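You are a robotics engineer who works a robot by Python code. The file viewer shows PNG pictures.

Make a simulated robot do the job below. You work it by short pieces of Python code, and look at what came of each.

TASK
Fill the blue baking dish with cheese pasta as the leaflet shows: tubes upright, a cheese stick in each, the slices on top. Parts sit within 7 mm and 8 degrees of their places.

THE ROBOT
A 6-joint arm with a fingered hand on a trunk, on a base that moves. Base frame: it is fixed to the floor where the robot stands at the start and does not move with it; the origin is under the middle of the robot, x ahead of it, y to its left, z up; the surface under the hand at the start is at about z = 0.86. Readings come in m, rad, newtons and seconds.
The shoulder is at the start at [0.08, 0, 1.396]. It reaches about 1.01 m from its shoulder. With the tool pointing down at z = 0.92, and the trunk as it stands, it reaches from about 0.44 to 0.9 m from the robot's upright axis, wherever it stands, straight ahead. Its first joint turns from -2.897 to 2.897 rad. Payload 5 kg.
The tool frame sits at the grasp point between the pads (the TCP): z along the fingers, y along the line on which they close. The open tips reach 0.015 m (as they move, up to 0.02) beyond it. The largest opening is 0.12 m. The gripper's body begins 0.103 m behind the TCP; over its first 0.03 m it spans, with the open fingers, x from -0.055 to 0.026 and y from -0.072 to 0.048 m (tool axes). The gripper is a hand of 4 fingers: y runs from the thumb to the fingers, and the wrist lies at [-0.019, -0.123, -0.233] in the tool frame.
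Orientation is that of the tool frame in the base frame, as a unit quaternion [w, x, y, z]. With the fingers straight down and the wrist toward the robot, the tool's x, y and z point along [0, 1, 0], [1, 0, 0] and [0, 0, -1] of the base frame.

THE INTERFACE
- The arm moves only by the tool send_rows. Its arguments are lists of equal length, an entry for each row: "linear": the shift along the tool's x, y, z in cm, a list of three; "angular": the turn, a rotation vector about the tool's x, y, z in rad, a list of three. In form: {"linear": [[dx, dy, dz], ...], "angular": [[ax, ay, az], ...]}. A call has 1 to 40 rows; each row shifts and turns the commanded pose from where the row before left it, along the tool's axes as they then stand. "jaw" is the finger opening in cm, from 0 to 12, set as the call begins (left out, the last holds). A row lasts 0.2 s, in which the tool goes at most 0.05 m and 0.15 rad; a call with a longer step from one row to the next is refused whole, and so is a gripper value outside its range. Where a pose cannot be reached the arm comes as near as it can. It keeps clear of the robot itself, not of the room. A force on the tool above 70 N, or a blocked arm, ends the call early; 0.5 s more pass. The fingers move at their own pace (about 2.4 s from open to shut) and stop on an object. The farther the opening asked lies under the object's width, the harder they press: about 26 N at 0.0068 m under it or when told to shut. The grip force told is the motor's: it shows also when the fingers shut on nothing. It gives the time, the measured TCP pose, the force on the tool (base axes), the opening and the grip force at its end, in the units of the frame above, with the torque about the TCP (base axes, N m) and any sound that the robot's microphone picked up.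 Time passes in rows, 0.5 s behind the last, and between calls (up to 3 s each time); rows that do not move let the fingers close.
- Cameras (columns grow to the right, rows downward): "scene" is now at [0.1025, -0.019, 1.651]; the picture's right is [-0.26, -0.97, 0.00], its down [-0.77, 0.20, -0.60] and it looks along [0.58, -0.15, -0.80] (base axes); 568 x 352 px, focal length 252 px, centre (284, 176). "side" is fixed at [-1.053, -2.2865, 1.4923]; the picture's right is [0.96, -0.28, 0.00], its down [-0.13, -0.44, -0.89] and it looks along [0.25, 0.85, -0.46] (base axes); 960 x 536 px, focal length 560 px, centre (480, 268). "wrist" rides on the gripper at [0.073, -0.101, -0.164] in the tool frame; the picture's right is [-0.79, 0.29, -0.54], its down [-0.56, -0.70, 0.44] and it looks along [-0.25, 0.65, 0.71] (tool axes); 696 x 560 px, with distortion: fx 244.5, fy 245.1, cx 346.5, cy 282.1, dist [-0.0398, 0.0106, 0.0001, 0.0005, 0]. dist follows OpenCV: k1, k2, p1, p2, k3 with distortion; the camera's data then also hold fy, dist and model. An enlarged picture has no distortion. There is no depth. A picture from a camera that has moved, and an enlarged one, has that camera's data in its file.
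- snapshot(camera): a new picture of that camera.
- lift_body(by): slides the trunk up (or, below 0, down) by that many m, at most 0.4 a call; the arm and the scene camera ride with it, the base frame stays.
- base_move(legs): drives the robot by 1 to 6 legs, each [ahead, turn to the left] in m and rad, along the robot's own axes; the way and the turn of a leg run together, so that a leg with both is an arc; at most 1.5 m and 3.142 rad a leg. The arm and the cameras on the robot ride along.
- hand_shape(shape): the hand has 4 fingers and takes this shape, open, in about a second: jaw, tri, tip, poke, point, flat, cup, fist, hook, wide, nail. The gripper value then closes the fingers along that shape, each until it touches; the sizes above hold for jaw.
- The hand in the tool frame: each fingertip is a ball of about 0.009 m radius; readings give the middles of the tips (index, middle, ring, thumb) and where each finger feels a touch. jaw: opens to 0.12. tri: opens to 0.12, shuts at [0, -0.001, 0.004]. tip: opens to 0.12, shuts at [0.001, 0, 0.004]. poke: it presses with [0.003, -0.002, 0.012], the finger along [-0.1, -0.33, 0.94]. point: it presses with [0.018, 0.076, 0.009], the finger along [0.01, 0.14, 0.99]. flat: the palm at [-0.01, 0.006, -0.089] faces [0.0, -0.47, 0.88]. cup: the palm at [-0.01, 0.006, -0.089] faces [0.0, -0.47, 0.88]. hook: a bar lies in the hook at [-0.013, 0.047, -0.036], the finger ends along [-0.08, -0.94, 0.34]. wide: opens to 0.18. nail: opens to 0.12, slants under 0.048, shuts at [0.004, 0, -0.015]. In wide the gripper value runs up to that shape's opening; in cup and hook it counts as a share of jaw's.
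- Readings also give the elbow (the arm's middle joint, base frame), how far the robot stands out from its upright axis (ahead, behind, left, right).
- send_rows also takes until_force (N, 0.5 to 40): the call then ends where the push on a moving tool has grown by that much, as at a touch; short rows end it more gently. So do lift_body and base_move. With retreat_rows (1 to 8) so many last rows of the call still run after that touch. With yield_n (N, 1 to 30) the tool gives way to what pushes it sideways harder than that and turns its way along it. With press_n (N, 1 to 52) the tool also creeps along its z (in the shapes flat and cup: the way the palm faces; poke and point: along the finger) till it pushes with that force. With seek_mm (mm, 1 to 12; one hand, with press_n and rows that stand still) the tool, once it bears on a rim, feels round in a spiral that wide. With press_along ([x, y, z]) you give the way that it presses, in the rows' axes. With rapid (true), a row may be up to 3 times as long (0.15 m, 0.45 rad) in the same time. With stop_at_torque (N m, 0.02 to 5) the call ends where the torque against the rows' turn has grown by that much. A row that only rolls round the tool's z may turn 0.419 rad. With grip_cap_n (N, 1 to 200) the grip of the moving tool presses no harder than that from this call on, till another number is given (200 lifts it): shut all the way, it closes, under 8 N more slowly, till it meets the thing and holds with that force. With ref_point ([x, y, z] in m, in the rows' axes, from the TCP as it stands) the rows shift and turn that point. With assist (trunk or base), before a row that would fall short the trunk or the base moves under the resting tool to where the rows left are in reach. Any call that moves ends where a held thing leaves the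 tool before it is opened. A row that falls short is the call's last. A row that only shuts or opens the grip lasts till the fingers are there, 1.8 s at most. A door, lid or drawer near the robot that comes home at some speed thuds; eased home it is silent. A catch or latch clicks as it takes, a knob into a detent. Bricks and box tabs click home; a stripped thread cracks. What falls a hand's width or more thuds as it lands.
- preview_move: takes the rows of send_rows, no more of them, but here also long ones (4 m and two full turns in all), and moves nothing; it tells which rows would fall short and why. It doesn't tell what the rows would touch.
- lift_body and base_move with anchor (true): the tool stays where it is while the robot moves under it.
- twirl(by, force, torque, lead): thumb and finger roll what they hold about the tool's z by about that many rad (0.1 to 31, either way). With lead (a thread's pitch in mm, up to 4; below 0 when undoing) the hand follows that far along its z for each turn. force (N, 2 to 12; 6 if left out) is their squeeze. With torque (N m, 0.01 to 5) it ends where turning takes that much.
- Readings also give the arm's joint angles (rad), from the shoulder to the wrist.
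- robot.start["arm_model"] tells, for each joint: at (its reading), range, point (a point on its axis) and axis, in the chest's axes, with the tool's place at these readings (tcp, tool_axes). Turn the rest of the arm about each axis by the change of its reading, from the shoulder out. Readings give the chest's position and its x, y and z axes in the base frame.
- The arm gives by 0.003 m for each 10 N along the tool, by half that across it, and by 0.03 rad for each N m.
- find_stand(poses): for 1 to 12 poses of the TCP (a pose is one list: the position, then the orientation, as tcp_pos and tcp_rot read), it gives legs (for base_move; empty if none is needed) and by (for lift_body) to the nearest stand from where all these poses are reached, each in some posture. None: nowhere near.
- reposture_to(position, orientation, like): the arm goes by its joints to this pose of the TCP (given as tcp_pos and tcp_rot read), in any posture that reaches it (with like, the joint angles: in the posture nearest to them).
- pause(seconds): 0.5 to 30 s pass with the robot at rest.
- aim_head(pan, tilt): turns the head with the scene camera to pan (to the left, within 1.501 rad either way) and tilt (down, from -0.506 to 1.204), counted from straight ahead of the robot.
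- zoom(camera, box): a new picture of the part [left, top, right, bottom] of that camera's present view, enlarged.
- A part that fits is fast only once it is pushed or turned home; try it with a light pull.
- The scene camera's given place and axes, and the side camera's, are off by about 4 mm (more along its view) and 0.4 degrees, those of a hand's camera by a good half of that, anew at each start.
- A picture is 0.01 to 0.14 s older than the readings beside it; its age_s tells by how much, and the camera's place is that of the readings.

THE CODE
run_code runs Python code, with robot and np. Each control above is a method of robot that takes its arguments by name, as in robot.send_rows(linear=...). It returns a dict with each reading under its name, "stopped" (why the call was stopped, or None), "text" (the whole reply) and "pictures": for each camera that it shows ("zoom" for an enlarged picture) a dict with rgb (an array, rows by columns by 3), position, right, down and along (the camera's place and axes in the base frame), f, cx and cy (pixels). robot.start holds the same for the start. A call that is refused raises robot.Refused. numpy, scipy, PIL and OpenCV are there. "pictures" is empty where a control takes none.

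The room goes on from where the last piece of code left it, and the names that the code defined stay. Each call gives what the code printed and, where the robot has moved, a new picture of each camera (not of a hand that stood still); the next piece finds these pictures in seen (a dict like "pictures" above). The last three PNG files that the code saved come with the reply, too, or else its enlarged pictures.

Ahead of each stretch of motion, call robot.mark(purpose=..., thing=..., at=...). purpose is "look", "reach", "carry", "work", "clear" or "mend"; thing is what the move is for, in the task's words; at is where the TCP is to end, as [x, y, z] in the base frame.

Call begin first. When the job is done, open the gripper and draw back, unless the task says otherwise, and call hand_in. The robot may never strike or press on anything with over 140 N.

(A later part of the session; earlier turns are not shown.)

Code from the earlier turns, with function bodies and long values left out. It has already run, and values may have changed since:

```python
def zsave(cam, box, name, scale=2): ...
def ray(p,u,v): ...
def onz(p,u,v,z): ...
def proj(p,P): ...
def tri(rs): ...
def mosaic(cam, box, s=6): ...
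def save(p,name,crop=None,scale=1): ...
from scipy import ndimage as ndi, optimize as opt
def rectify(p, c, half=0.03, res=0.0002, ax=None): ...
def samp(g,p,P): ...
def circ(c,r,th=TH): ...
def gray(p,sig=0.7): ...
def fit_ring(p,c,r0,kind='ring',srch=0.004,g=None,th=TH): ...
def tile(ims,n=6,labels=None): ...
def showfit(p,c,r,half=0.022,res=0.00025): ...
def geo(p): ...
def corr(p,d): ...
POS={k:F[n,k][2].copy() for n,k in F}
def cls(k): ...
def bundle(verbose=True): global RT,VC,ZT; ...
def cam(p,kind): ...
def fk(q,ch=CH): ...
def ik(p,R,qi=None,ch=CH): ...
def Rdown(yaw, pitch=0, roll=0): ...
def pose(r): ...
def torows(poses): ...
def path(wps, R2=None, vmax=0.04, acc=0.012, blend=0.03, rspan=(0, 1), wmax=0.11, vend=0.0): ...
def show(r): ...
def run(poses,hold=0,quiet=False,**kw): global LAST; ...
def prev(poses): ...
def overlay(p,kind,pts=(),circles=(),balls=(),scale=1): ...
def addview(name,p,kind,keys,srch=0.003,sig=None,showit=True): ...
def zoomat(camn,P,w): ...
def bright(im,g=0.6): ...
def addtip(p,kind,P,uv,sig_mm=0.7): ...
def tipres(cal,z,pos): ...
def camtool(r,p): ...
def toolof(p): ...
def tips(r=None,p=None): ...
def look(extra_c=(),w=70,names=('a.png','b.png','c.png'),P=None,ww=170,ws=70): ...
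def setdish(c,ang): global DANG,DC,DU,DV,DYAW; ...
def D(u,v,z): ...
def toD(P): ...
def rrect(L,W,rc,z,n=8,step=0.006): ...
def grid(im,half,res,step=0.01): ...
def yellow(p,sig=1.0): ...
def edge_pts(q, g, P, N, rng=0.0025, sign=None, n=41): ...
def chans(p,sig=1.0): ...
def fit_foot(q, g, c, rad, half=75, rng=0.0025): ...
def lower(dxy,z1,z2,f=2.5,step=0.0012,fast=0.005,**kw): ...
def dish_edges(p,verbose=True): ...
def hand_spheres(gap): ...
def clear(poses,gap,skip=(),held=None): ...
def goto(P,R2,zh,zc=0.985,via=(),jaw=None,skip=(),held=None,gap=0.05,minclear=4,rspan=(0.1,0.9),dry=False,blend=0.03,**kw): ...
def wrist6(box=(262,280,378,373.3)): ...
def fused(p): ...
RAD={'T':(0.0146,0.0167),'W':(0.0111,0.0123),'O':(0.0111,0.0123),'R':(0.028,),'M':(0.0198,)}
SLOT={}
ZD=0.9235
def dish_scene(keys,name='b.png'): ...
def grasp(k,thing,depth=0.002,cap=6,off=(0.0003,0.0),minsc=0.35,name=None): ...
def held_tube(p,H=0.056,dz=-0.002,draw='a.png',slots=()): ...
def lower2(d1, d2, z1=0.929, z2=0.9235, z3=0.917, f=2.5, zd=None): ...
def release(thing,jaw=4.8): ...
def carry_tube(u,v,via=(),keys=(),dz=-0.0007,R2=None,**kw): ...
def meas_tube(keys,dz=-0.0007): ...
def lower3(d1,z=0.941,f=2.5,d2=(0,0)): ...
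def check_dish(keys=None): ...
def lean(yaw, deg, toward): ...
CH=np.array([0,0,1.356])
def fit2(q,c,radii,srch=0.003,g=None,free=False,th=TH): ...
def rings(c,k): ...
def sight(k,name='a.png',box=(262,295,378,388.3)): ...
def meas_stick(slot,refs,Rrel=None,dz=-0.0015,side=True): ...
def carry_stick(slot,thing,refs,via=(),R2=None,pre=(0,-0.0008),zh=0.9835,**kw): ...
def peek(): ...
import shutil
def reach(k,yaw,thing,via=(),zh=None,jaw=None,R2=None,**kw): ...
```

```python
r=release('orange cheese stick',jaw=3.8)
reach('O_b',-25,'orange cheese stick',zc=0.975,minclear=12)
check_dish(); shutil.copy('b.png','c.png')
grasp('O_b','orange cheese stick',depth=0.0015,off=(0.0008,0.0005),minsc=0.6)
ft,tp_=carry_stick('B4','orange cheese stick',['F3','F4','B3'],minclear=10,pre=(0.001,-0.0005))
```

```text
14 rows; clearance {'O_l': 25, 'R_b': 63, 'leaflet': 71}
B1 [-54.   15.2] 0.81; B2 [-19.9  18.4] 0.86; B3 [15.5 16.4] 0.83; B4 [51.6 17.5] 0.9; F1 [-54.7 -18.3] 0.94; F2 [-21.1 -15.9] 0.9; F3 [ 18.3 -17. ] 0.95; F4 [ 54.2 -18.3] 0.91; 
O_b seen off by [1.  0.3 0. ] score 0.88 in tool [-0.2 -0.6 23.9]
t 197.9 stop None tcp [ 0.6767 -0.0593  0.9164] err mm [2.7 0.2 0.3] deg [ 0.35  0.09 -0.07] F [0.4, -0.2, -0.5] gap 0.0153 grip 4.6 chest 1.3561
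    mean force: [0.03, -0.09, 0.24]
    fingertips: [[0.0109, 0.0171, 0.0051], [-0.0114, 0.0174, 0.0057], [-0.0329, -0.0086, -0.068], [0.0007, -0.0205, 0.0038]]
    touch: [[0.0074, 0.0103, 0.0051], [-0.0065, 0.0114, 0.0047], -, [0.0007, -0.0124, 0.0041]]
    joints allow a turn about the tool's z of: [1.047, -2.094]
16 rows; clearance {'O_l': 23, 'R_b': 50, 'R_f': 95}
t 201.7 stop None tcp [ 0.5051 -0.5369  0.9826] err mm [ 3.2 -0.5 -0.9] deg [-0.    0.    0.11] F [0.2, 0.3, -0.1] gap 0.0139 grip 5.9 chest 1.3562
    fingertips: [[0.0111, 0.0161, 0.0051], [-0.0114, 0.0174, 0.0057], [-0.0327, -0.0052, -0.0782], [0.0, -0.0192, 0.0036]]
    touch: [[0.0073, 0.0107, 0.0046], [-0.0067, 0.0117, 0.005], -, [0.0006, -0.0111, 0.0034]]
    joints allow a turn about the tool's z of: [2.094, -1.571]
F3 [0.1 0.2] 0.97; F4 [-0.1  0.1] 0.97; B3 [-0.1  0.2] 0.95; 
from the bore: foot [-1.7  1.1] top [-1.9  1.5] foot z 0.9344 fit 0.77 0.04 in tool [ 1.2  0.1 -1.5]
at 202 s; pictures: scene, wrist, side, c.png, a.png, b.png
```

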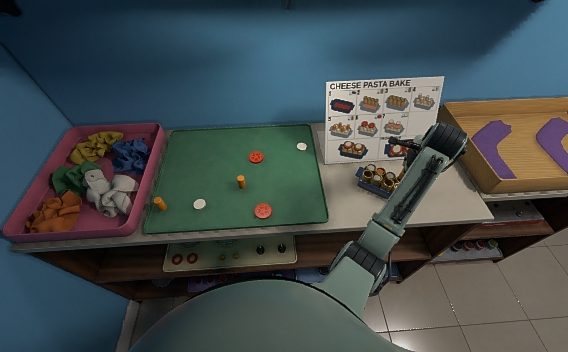

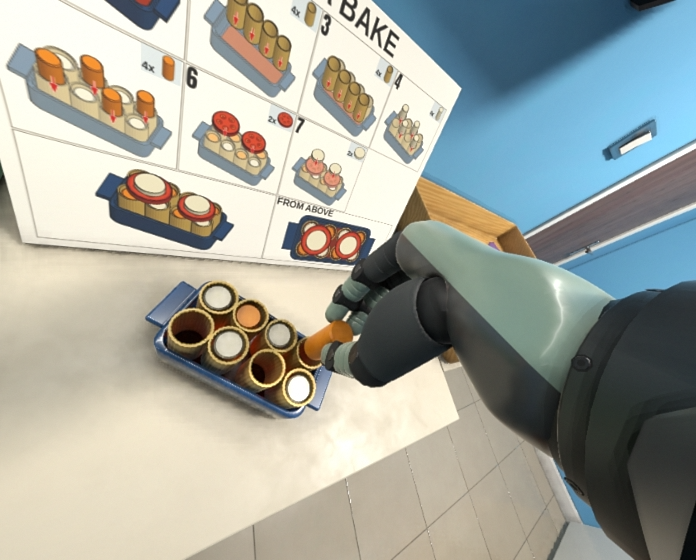

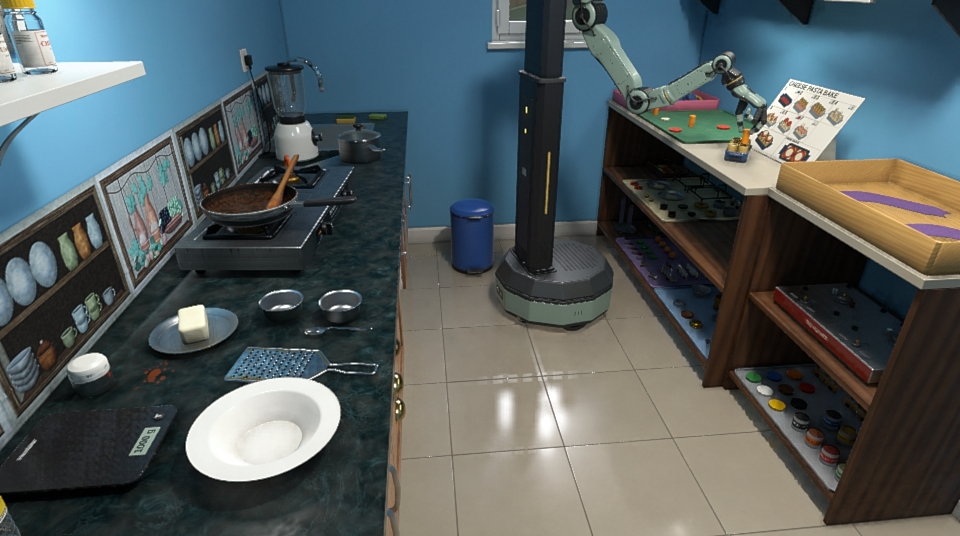

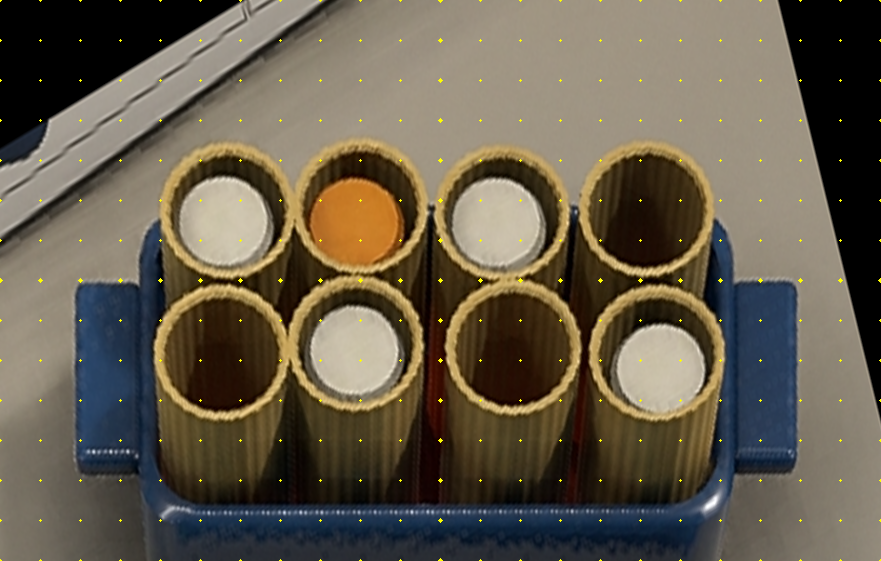

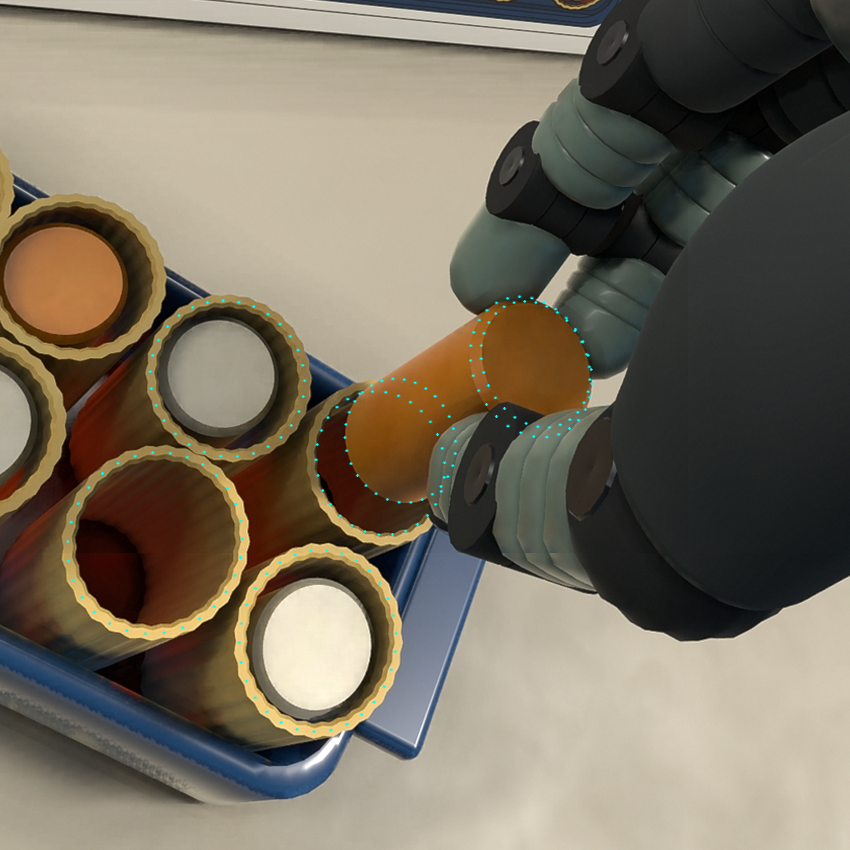

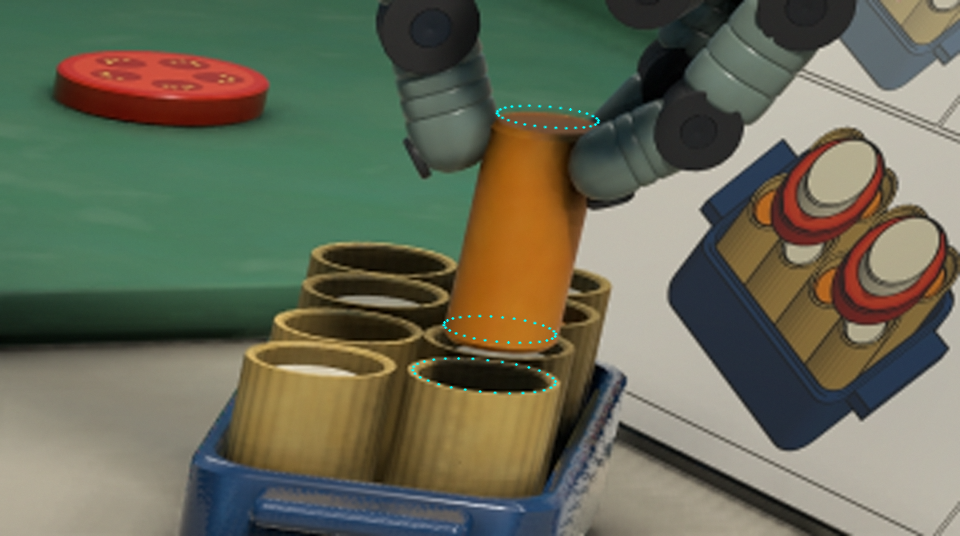

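```python
SLOT['B1']=np.array([-0.0532,0.0171])
r=lower3((0.0011,-0.0016),z=0.9408)
peek()
```

```text
t 204.1 stop None tcp [ 0.5033 -0.5342  0.9402] err mm [ 3.3  1.8 -0.6] deg [-0.    0.    0.11] F [0.6, 0.6, 0.2] gap 0.0143 grip 6.0 chest 1.3562
    fingertips: [[0.0111, 0.0161, 0.0051], [-0.0121, 0.0159, 0.0055], [-0.0327, -0.0052, -0.0782], [0.0017, -0.0189, 0.004]]
    touch: [[0.0083, 0.0116, 0.0048], [-0.0083, 0.0103, 0.0052], -, [-0.0002, -0.0113, 0.003]]
    joints allow a turn about the tool's z of: [2.094, -1.571]
at 204 s; pictures: scene, wrist, side, b.png, a.png
```

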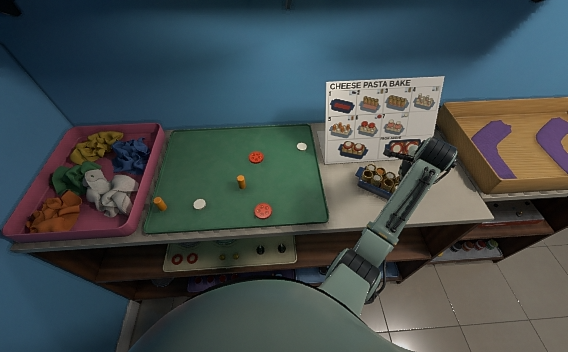

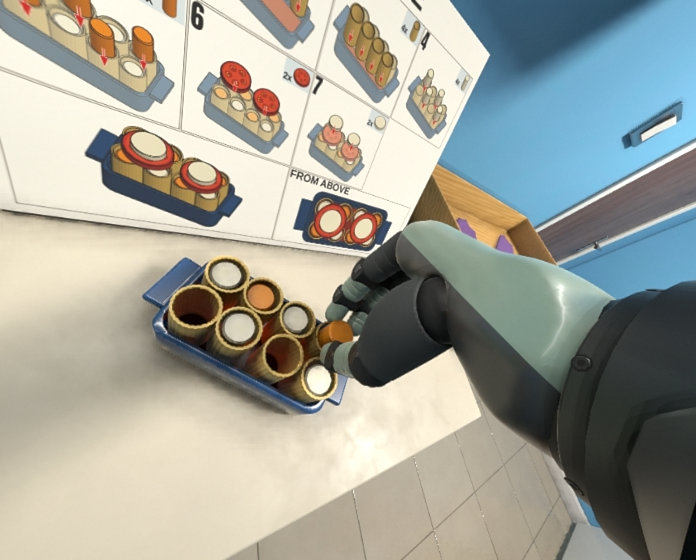

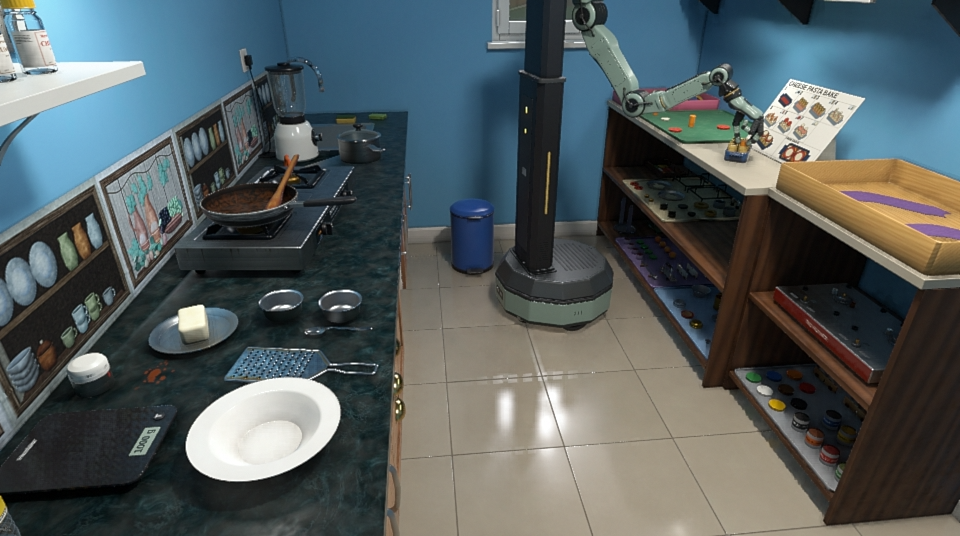

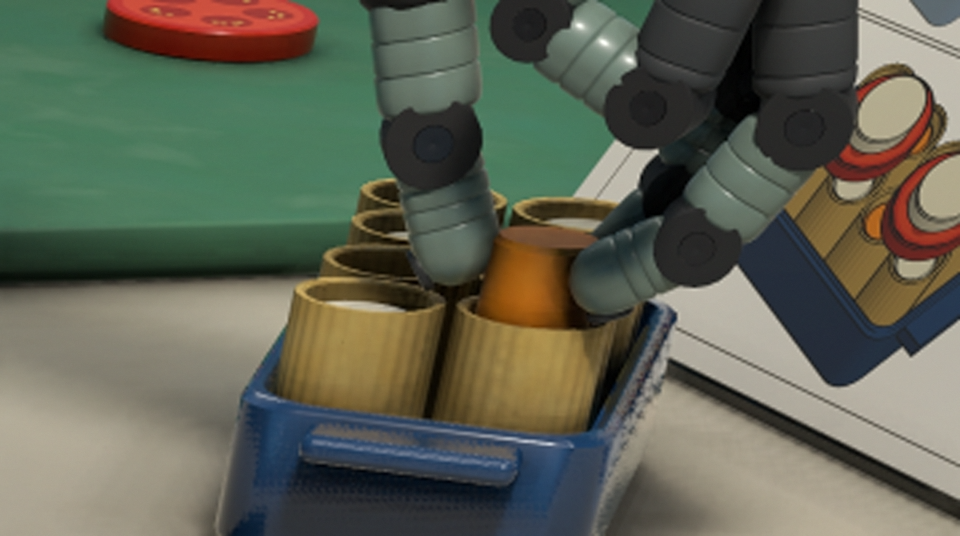

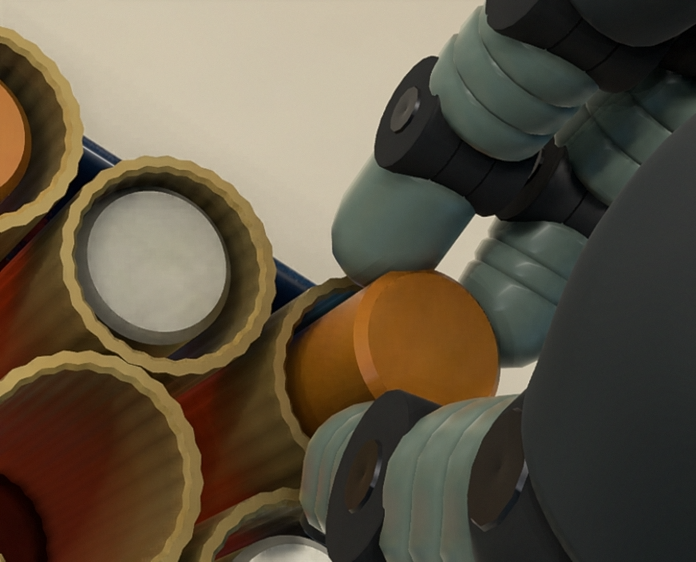

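```python
def dish_scene(keys,name='b.png'):
    p=mosaic('scene',[345,152,420,210]); q=cam(p,'scene'); g=[ndi.gaussian_filter(np.log(p['rgb'][...,:2].astype(float).mean(-1)+12),0.7)]; out=[]
    for k in keys:
        cc,rr,sc=fit_ring(q,D(*SLOT[k],ZD),RT,'ring',0.0024,g[0]); SLOT[k]=toD(cc)[:2]; out.append((cc,RT)); print(k,(SLOT[k]*1000).round(1),round(sc,2),end='; ')
    print(); return p
r=release('orange cheese stick',jaw=3.8)
reach('O_l',-35,'orange cheese stick',zc=0.975,minclear=12)
check_dish(); shutil.copy('b.png','c.png')
grasp('O_l','orange cheese stick',depth=0.002,off=(0.0008,0.0005),minsc=0.6)
ft,tp_=carry_stick('F1','orange cheese stick',['F1','B1'],minclear=10,pre=(0.0015,-0.0007))
```

```text
16 rows; clearance {'R_b': 88, 'R_f': 95, 'leaflet': 106}
B1 [-53.2  17.2] 1.3; B2 [-19.9  18.4] 1.22; B3 [15.5 16.6] 1.29; B4 [52.4 16.8] 1.29; F1 [-54.6 -18.4] 1.75; F2 [-21.1 -15.9] 1.66; F3 [ 18.3 -17. ] 1.78; F4 [ 54.3 -18.5] 1.58; 
O_l seen off by [0.4 1.  0. ] score 0.91 in tool [ 1.  -2.1 24.4]
t 211.7 stop None tcp [ 0.6511 -0.002   0.9149] err mm [ 3.9  0.6 -0.2] deg [ 0.2   0.11 -0.13] F [-0.2, -0.3, -1.0] gap 0.016 grip 5.9 chest 1.3562
    mean force: [0.01, -0.14, 0.19]
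    fingertips: [[0.0112, 0.0139, 0.0049], [-0.0111, 0.0182, 0.0039], [-0.0334, -0.0079, -0.0713], [0.0002, -0.0193, 0.0029]]
    touch: [[0.0076, 0.0093, 0.005], [-0.008, 0.0119, 0.0034], -, [-0.0015, -0.0116, 0.0035]]
    joints allow a turn about the tool's z of: [0.698, -2.094]
15 rows; clearance {'R_b': 85, 'R_f': 88, 'leaflet': 115}
t 215.2 stop None tcp [ 0.5552 -0.4378  0.9813] err mm [ 2.7 -0.9 -2.2] deg [ 0.11  0.04 -0.04] F [0.4, 0.5, -0.3] gap 0.0149 grip 5.6 chest 1.3562
    fingertips: [[0.0108, 0.0143, 0.0056], [-0.0111, 0.0182, 0.0039], [-0.0326, -0.0054, -0.0765], [-0.0007, -0.0186, 0.0041]]
    touch: [[0.007, 0.0091, 0.0045], [-0.0077, 0.0123, 0.0037], -, [-0.0006, -0.0118, 0.003]]
    joints allow a turn about the tool's z of: [1.396, -1.745]
F1 [0.2 0.3] 0.67; B1 [0.3 0.4] 0.55; 
from the bore: foot [3.2 1.8] top [2.6 2.2] foot z 0.9335 fit 0.74 0.06 in tool [-2.4  1.  -1.5]
at 215 s; pictures: scene, wrist, side, c.png, a.png, b.png
```

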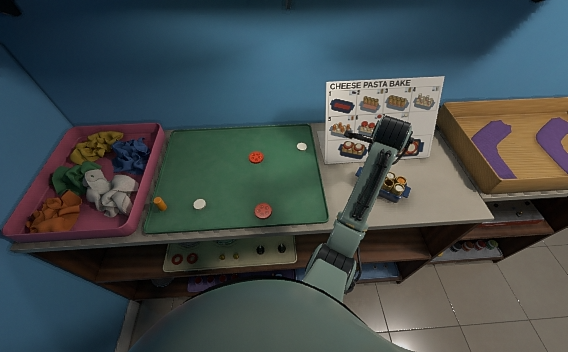

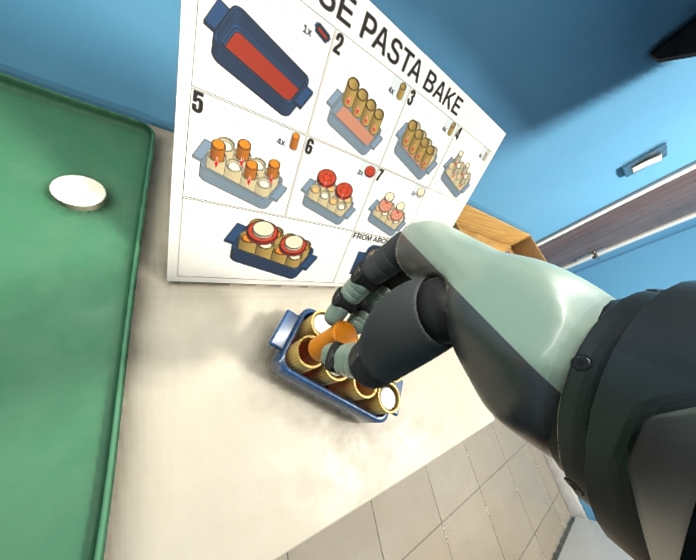

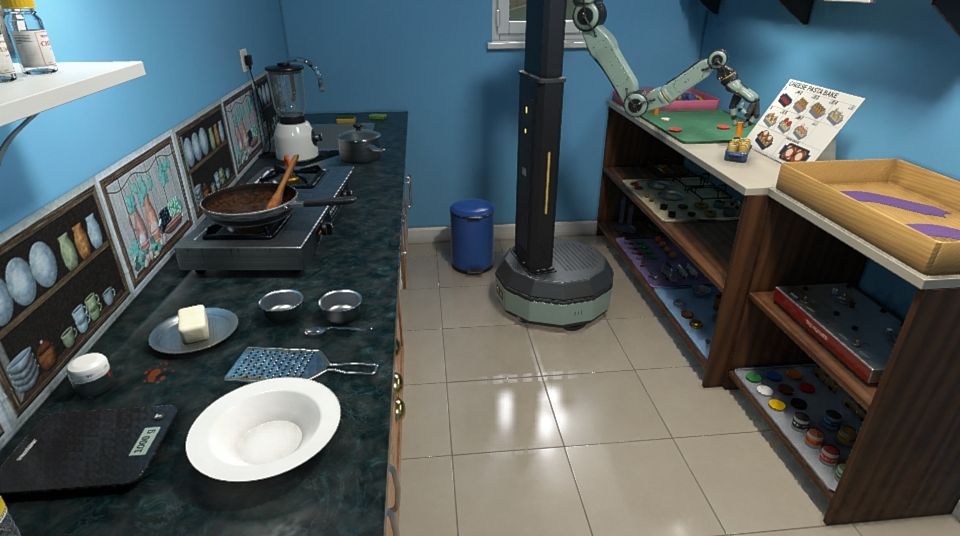

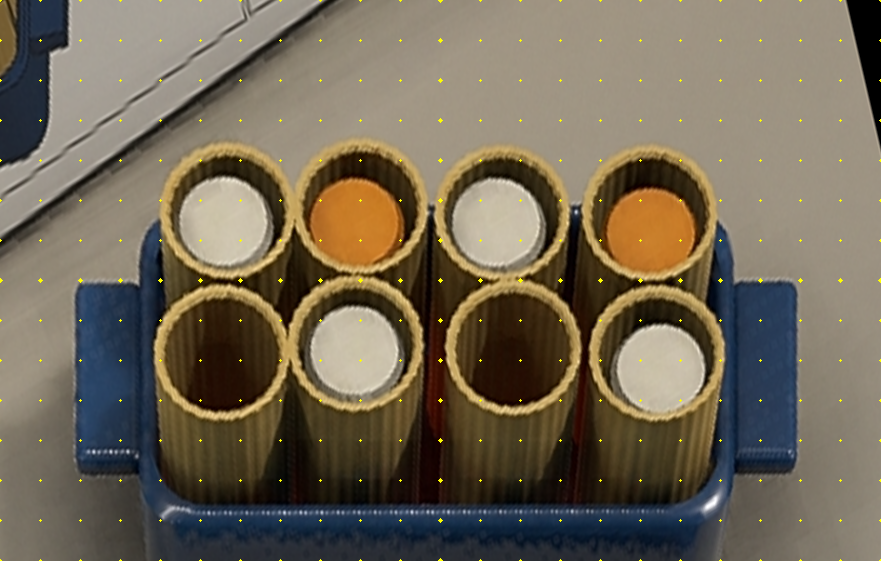

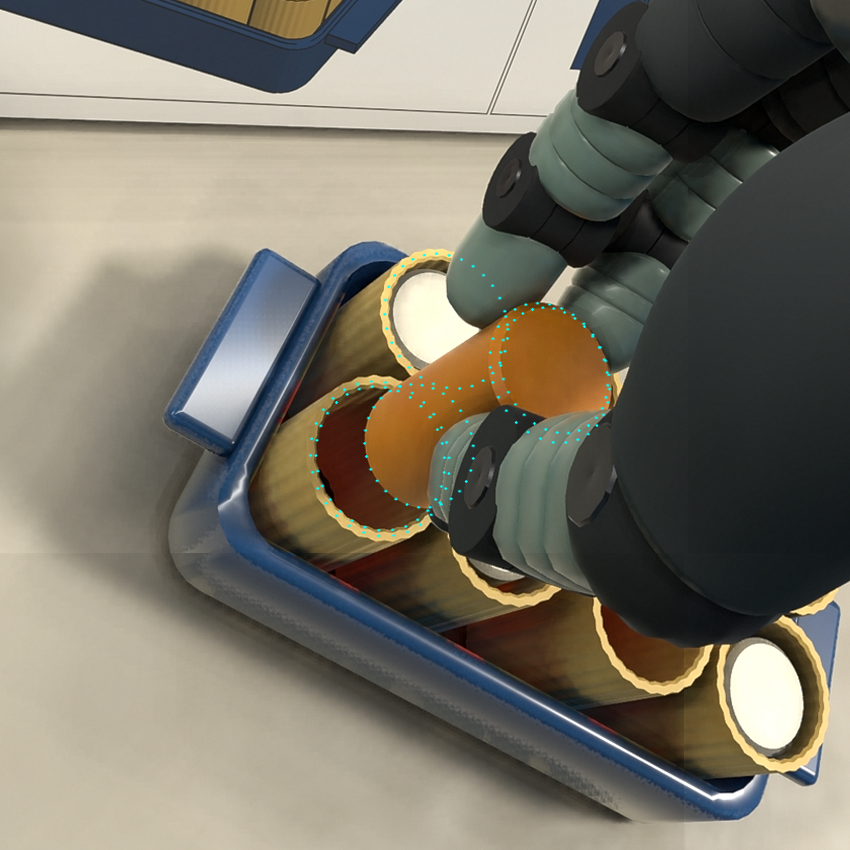

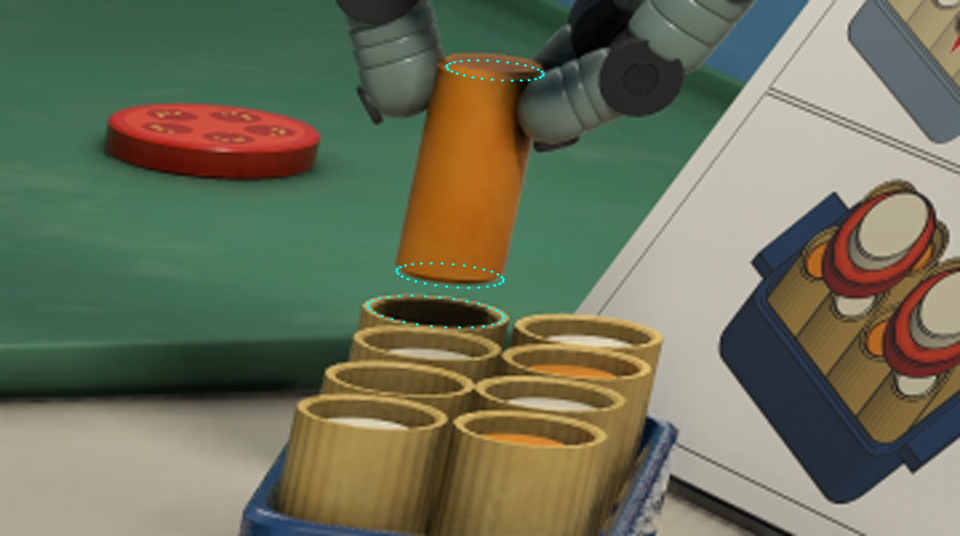

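```python
r=lower3((-0.002,-0.0015),z=0.9412,d2=(0.0035,0))
peek()
p=fused(mosaic('wrist',[235,260,405,430],s=5)); q=cam(p,'wrist'); t,R=toolof(p); g=chans(p,0.8)
c,kk,sc=fit2(q,t+np.array([0,0,0.0025]),RAD['W'],0.0035,g); print((toD(c)*1000).round(1)); dish_edges(p)
```

```text
t 217.6 stop None tcp [ 0.5531 -0.4375  0.9417] err mm [ 2.7 -0.7  0.5] deg [ 0.11  0.04 -0.04] F [1.8, -0.2, -0.1] gap 0.0149 grip 6.5 chest 1.3562
    fingertips: [[0.0108, 0.0143, 0.0056], [-0.0111, 0.0182, 0.0039], [-0.0328, -0.0051, -0.078], [0.0006, -0.0184, 0.0041]]
    touch: [[0.0073, 0.0089, 0.0065], [-0.008, 0.0104, 0.0043], -, [0.0001, -0.0119, 0.0033]]
    joints allow a turn about the tool's z of: [1.571, -2.094]
[-51.3 -18.4 943.9]
left [-0.73 -0.57  0.34] [0.2 1. ]
near [-1.84 -0.49  0.67] [-0.1 -1.8]
at 218 s; pictures: scene, wrist, side, b.png, a.png
```

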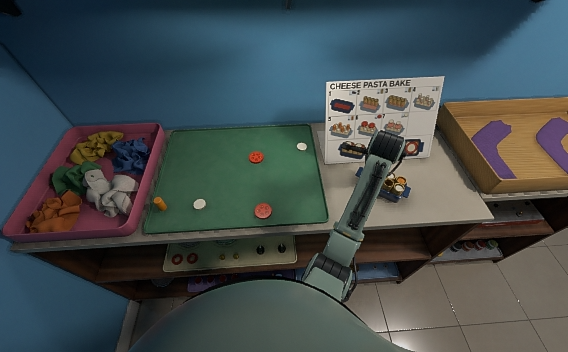

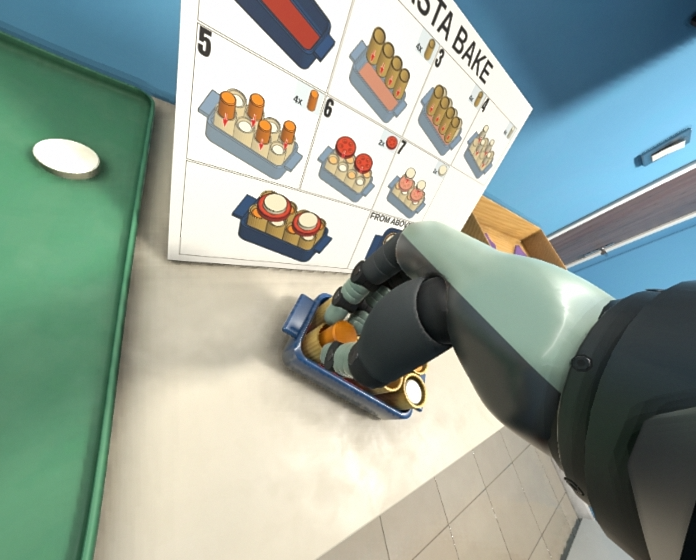

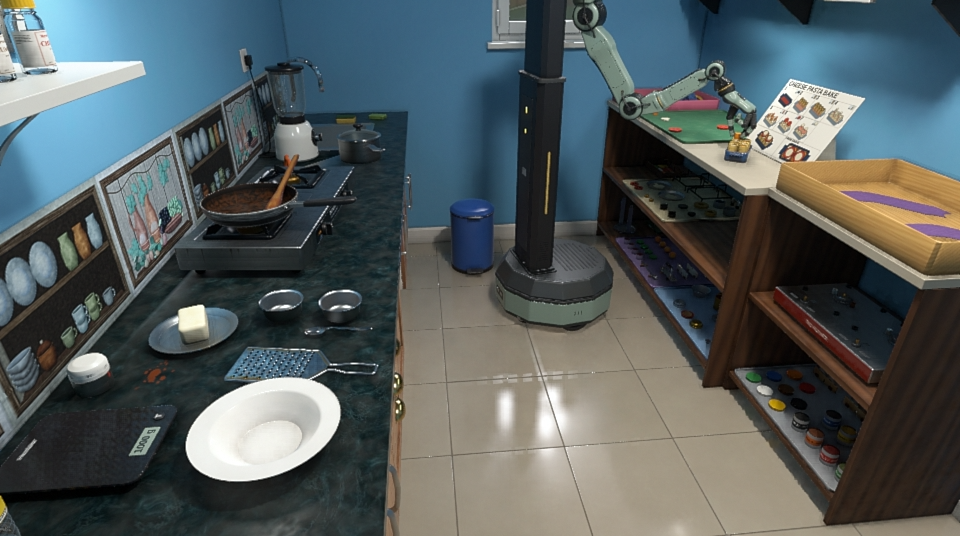

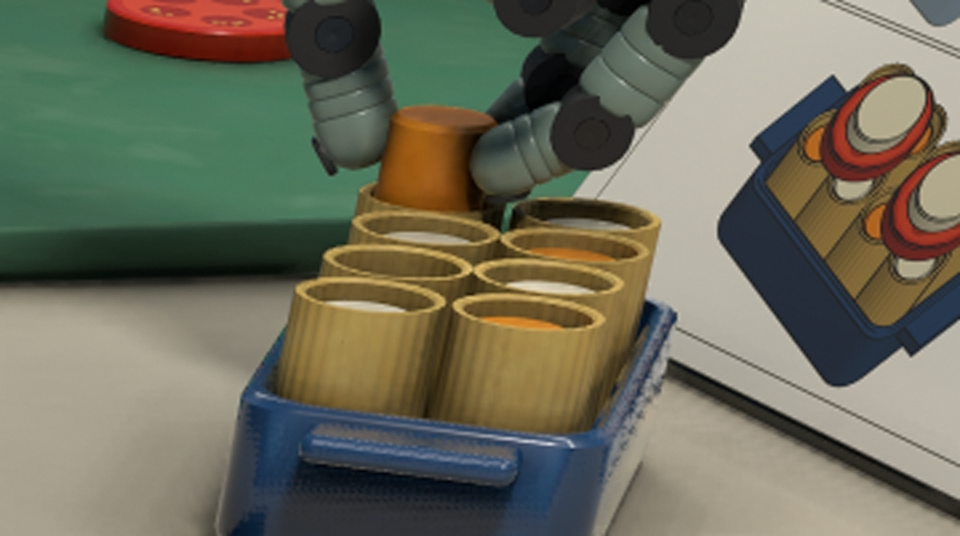

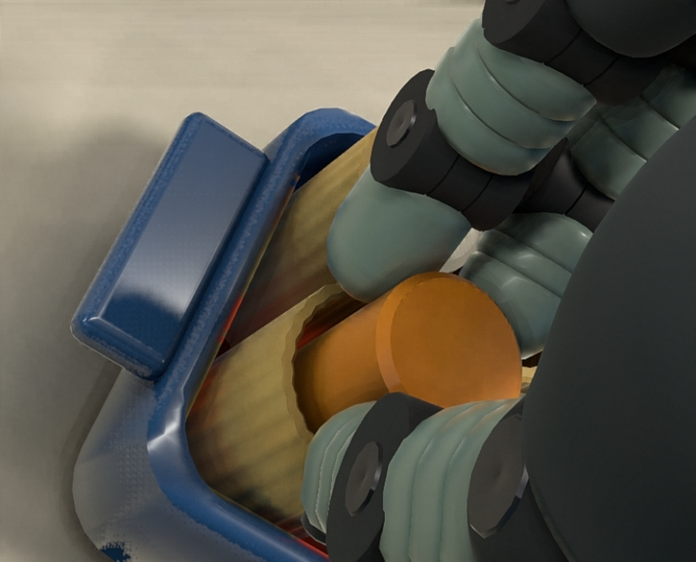

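```python
r=release('orange cheese stick',jaw=3.8)
reach('O_ll',-12,'orange cheese stick',zc=0.975,minclear=12)
check_dish(); shutil.copy('b.png','c.png')
grasp('O_ll','orange cheese stick',depth=0.0015,off=(0.0008,0.0005),minsc=0.6)
ft,tp_=carry_stick('F3','orange cheese stick',['F2','B2','F3'],minclear=10,pre=(0.001,-0.0012))
```

```text
20 rows; clearance {'leaflet': 86, 'R_f': 86, 'M_l': 88}
B1 [-53.2  17.3] 1.29; B2 [-19.9  18.4] 1.19; B3 [15.4 16.7] 1.29; B4 [52.3 16.8] 1.29; F1 [-52.8 -18.2] 1.7; F2 [-19.5 -15.5] 1.58; F3 [ 18.2 -17. ] 1.78; F4 [ 54.2 -18.5] 1.58; 
O_ll seen off by [-1.2  1.1  0. ] score 0.81 in tool [-0.8 -3.2 24.2]
t 226.1 stop None tcp [0.6312 0.2696 0.9157] err mm [ 6.8 -0.7 -0. ] deg [ 0.16 -0.02  0.07] F [0.4, 0.8, 0.8] gap 0.0171 grip 6.4 chest 1.3561
    mean force: [0.15, -0.05, 0.1]
    fingertips: [[0.0117, 0.018, 0.0048], [-0.0115, 0.0175, 0.0053], [-0.0328, -0.0075, -0.0695], [-0.0001, -0.0178, 0.0034]]
    touch: [[0.0083, 0.0122, 0.0045], [-0.0063, 0.0114, 0.0037], -, [0.0004, -0.0089, 0.0043]]
    joints allow a turn about the tool's z of: [0.873, -2.618]
22 rows; clearance {'M_l': 78, 'R_f': 78, 'leaflet': 152}
t 231.0 stop None tcp [ 0.5012 -0.4874  0.9847] err mm [-0.   0.5  1.2] deg [ 0.17  0.19 -0.4 ] F [1.1, -0.3, -0.8] gap 0.0163 grip 5.8 chest 1.3562
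    fingertips: [[0.0119, 0.0167, 0.0037], [-0.0117, 0.0169, 0.0041], [-0.0331, -0.0053, -0.0785], [-0.0003, -0.0193, 0.0042]]
    touch: [[0.0081, 0.0118, 0.0037], [-0.006, 0.0108, 0.0035], -, [-0.0005, -0.0111, 0.0037]]
    joints allow a turn about the tool's z of: [1.396, -1.745]
F2 [-0.2  1.1] 0.91; B2 [-0.2  0.9] 0.92; F3 [-0.4  1.2] 0.68; 
from the bore: foot [-0.6 -1.8] top [-1.4 -0.8] foot z 0.9349 fit 0.8 0.05 in tool [ 1.7  1.1 -1.5]
at 231 s; pictures: scene, wrist, side, c.png, a.png, b.png
```

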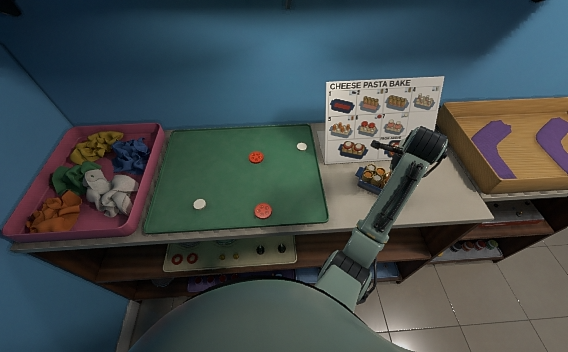

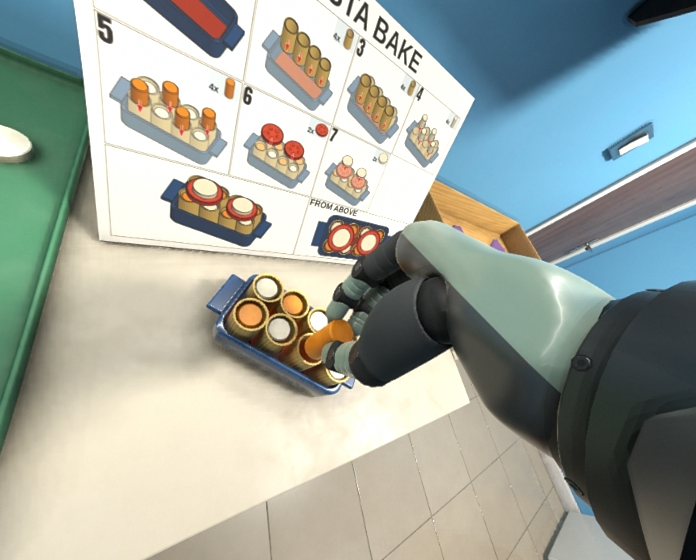

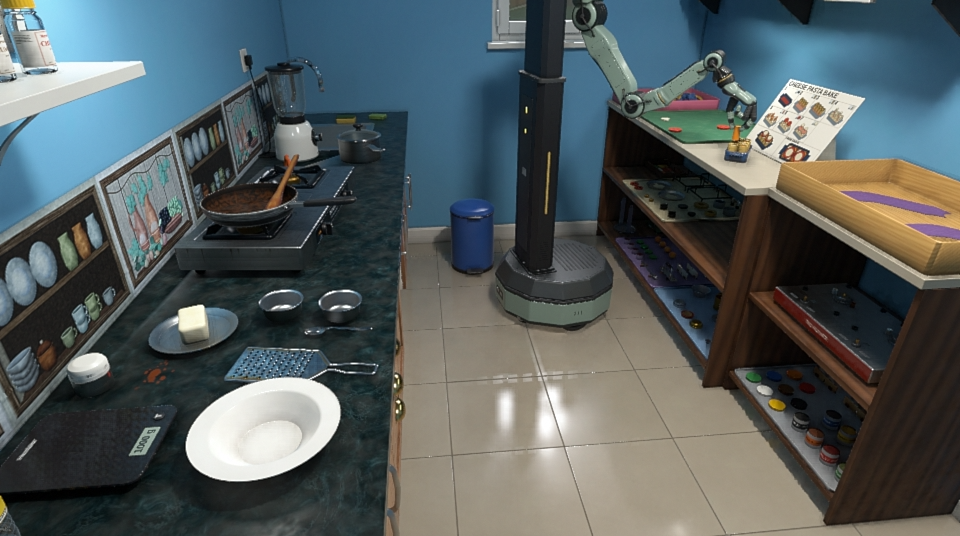

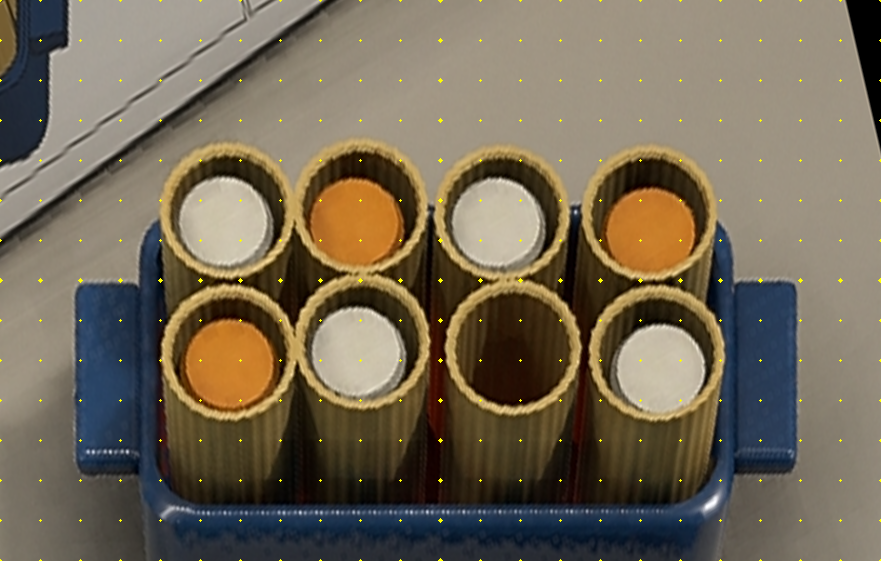

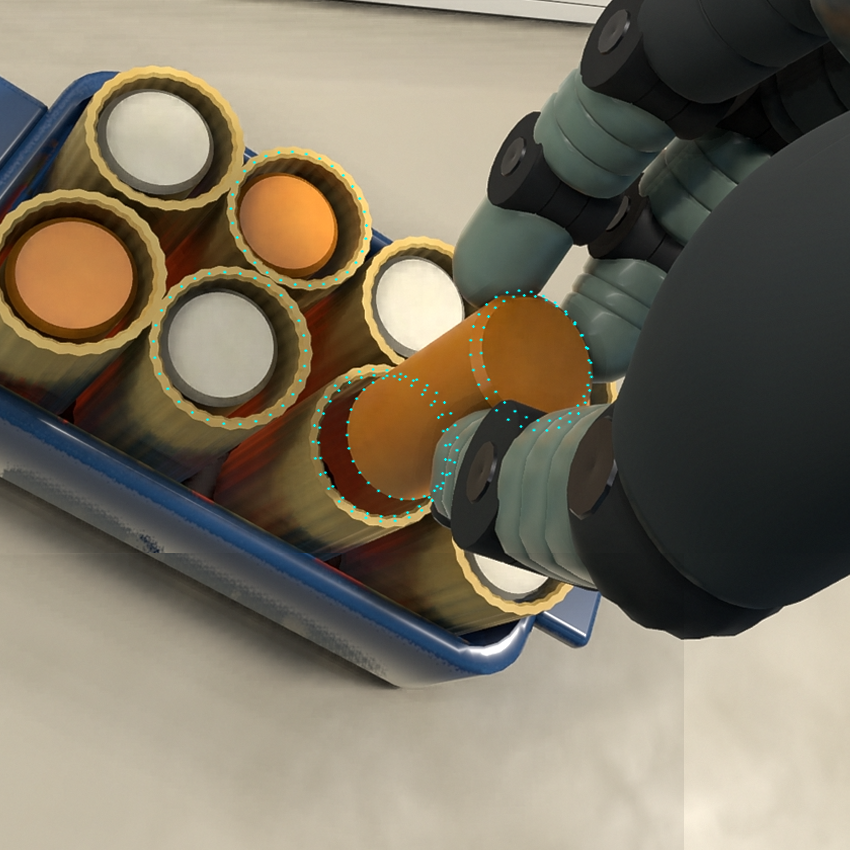

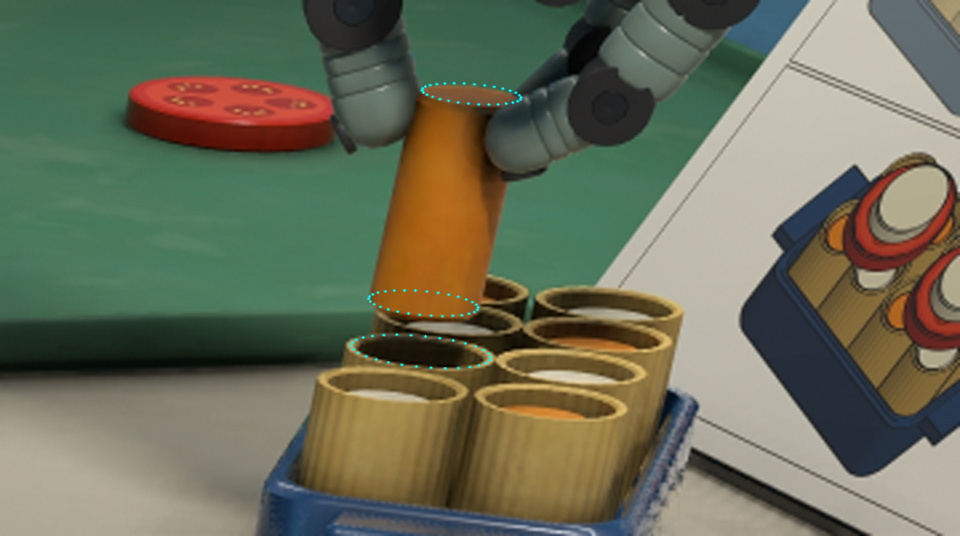

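```python
r=lower3((0.0004,0.0007),z=0.9408)
peek()
ps_=mosaic('scene',[180,135,325,240]); q=cam(ps_,'scene'); g=chans(ps_,0.8)
for k in ('R_f','R_b','M_l','M_r'):
    cc,kk,sc=fit2(q,POS[k],RAD[k[0]],0.003,g,free=True); print(k,cc.round(4),((cc-POS[k])*1000).round(1),round(kk*RAD[k[0]][0],4),round(sc,2))
im=rectify(q,[0.53,-0.056,0.872],(0.08,0.07),0.0002); save(grid(im,(0.08,0.07),0.0002),'c.png')
P=POS['R_f']
for y in (-45,-55,-65): print(y,[ik(np.r_[P[:2],z],Rdown(y),ch=CH)[0][5].round(2) for z in (0.88,0.92,0.96)],fk(ik(np.r_[P[:2],0.88],Rdown(y),ch=CH)[0],CH)[2][3])
```

```text
t 233.4 stop None tcp [ 0.5028 -0.4888  0.9408] err mm [ 1.4 -0.1  0. ] deg [ 0.06  0.15 -0.4 ] F [-0.5, 0.1, -0.3] gap 0.0163 grip 5.7 chest 1.3562
    fingertips: [[0.0119, 0.0167, 0.0037], [-0.0117, 0.0169, 0.0041], [-0.0331, -0.0053, -0.0785], [-0.0003, -0.0193, 0.0042]]
    touch: [[0.0079, 0.0108, 0.0037], [-0.0071, 0.0111, 0.0039], -, [-0.0004, -0.0105, 0.0041]]
    joints allow a turn about the tool's z of: [1.571, -1.92]
R_f [ 0.5306 -0.0562  0.8752] [ 0.6 -0.2  0. ] 0.0288 0.99
R_b [ 0.773  -0.0774  0.8752] [0.2 0.4 0. ] 0.0291 0.97
M_l [0.6101 0.1494 0.8743] [0.3 0.3 0. ] 0.02 0.92
M_r [ 0.7844 -0.2686  0.8743] [0.1 0.  0. ] 0.0201 0.93
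-45 [np.float64(-1.7), np.float64(-1.81), np.float64(-1.92)] [0.12891761 0.00235665 0.95014254]
-55 [np.float64(-1.78), np.float64(-1.88), np.float64(-1.99)] [0.14300356 0.00576754 0.9521276 ]
-65 [np.float64(-1.87), np.float64(-1.96), np.float64(-2.01)] [0.15933329 0.00979796 0.95509809]
at 233 s; pictures: scene, wrist, side, b.png, a.png, c.png
```

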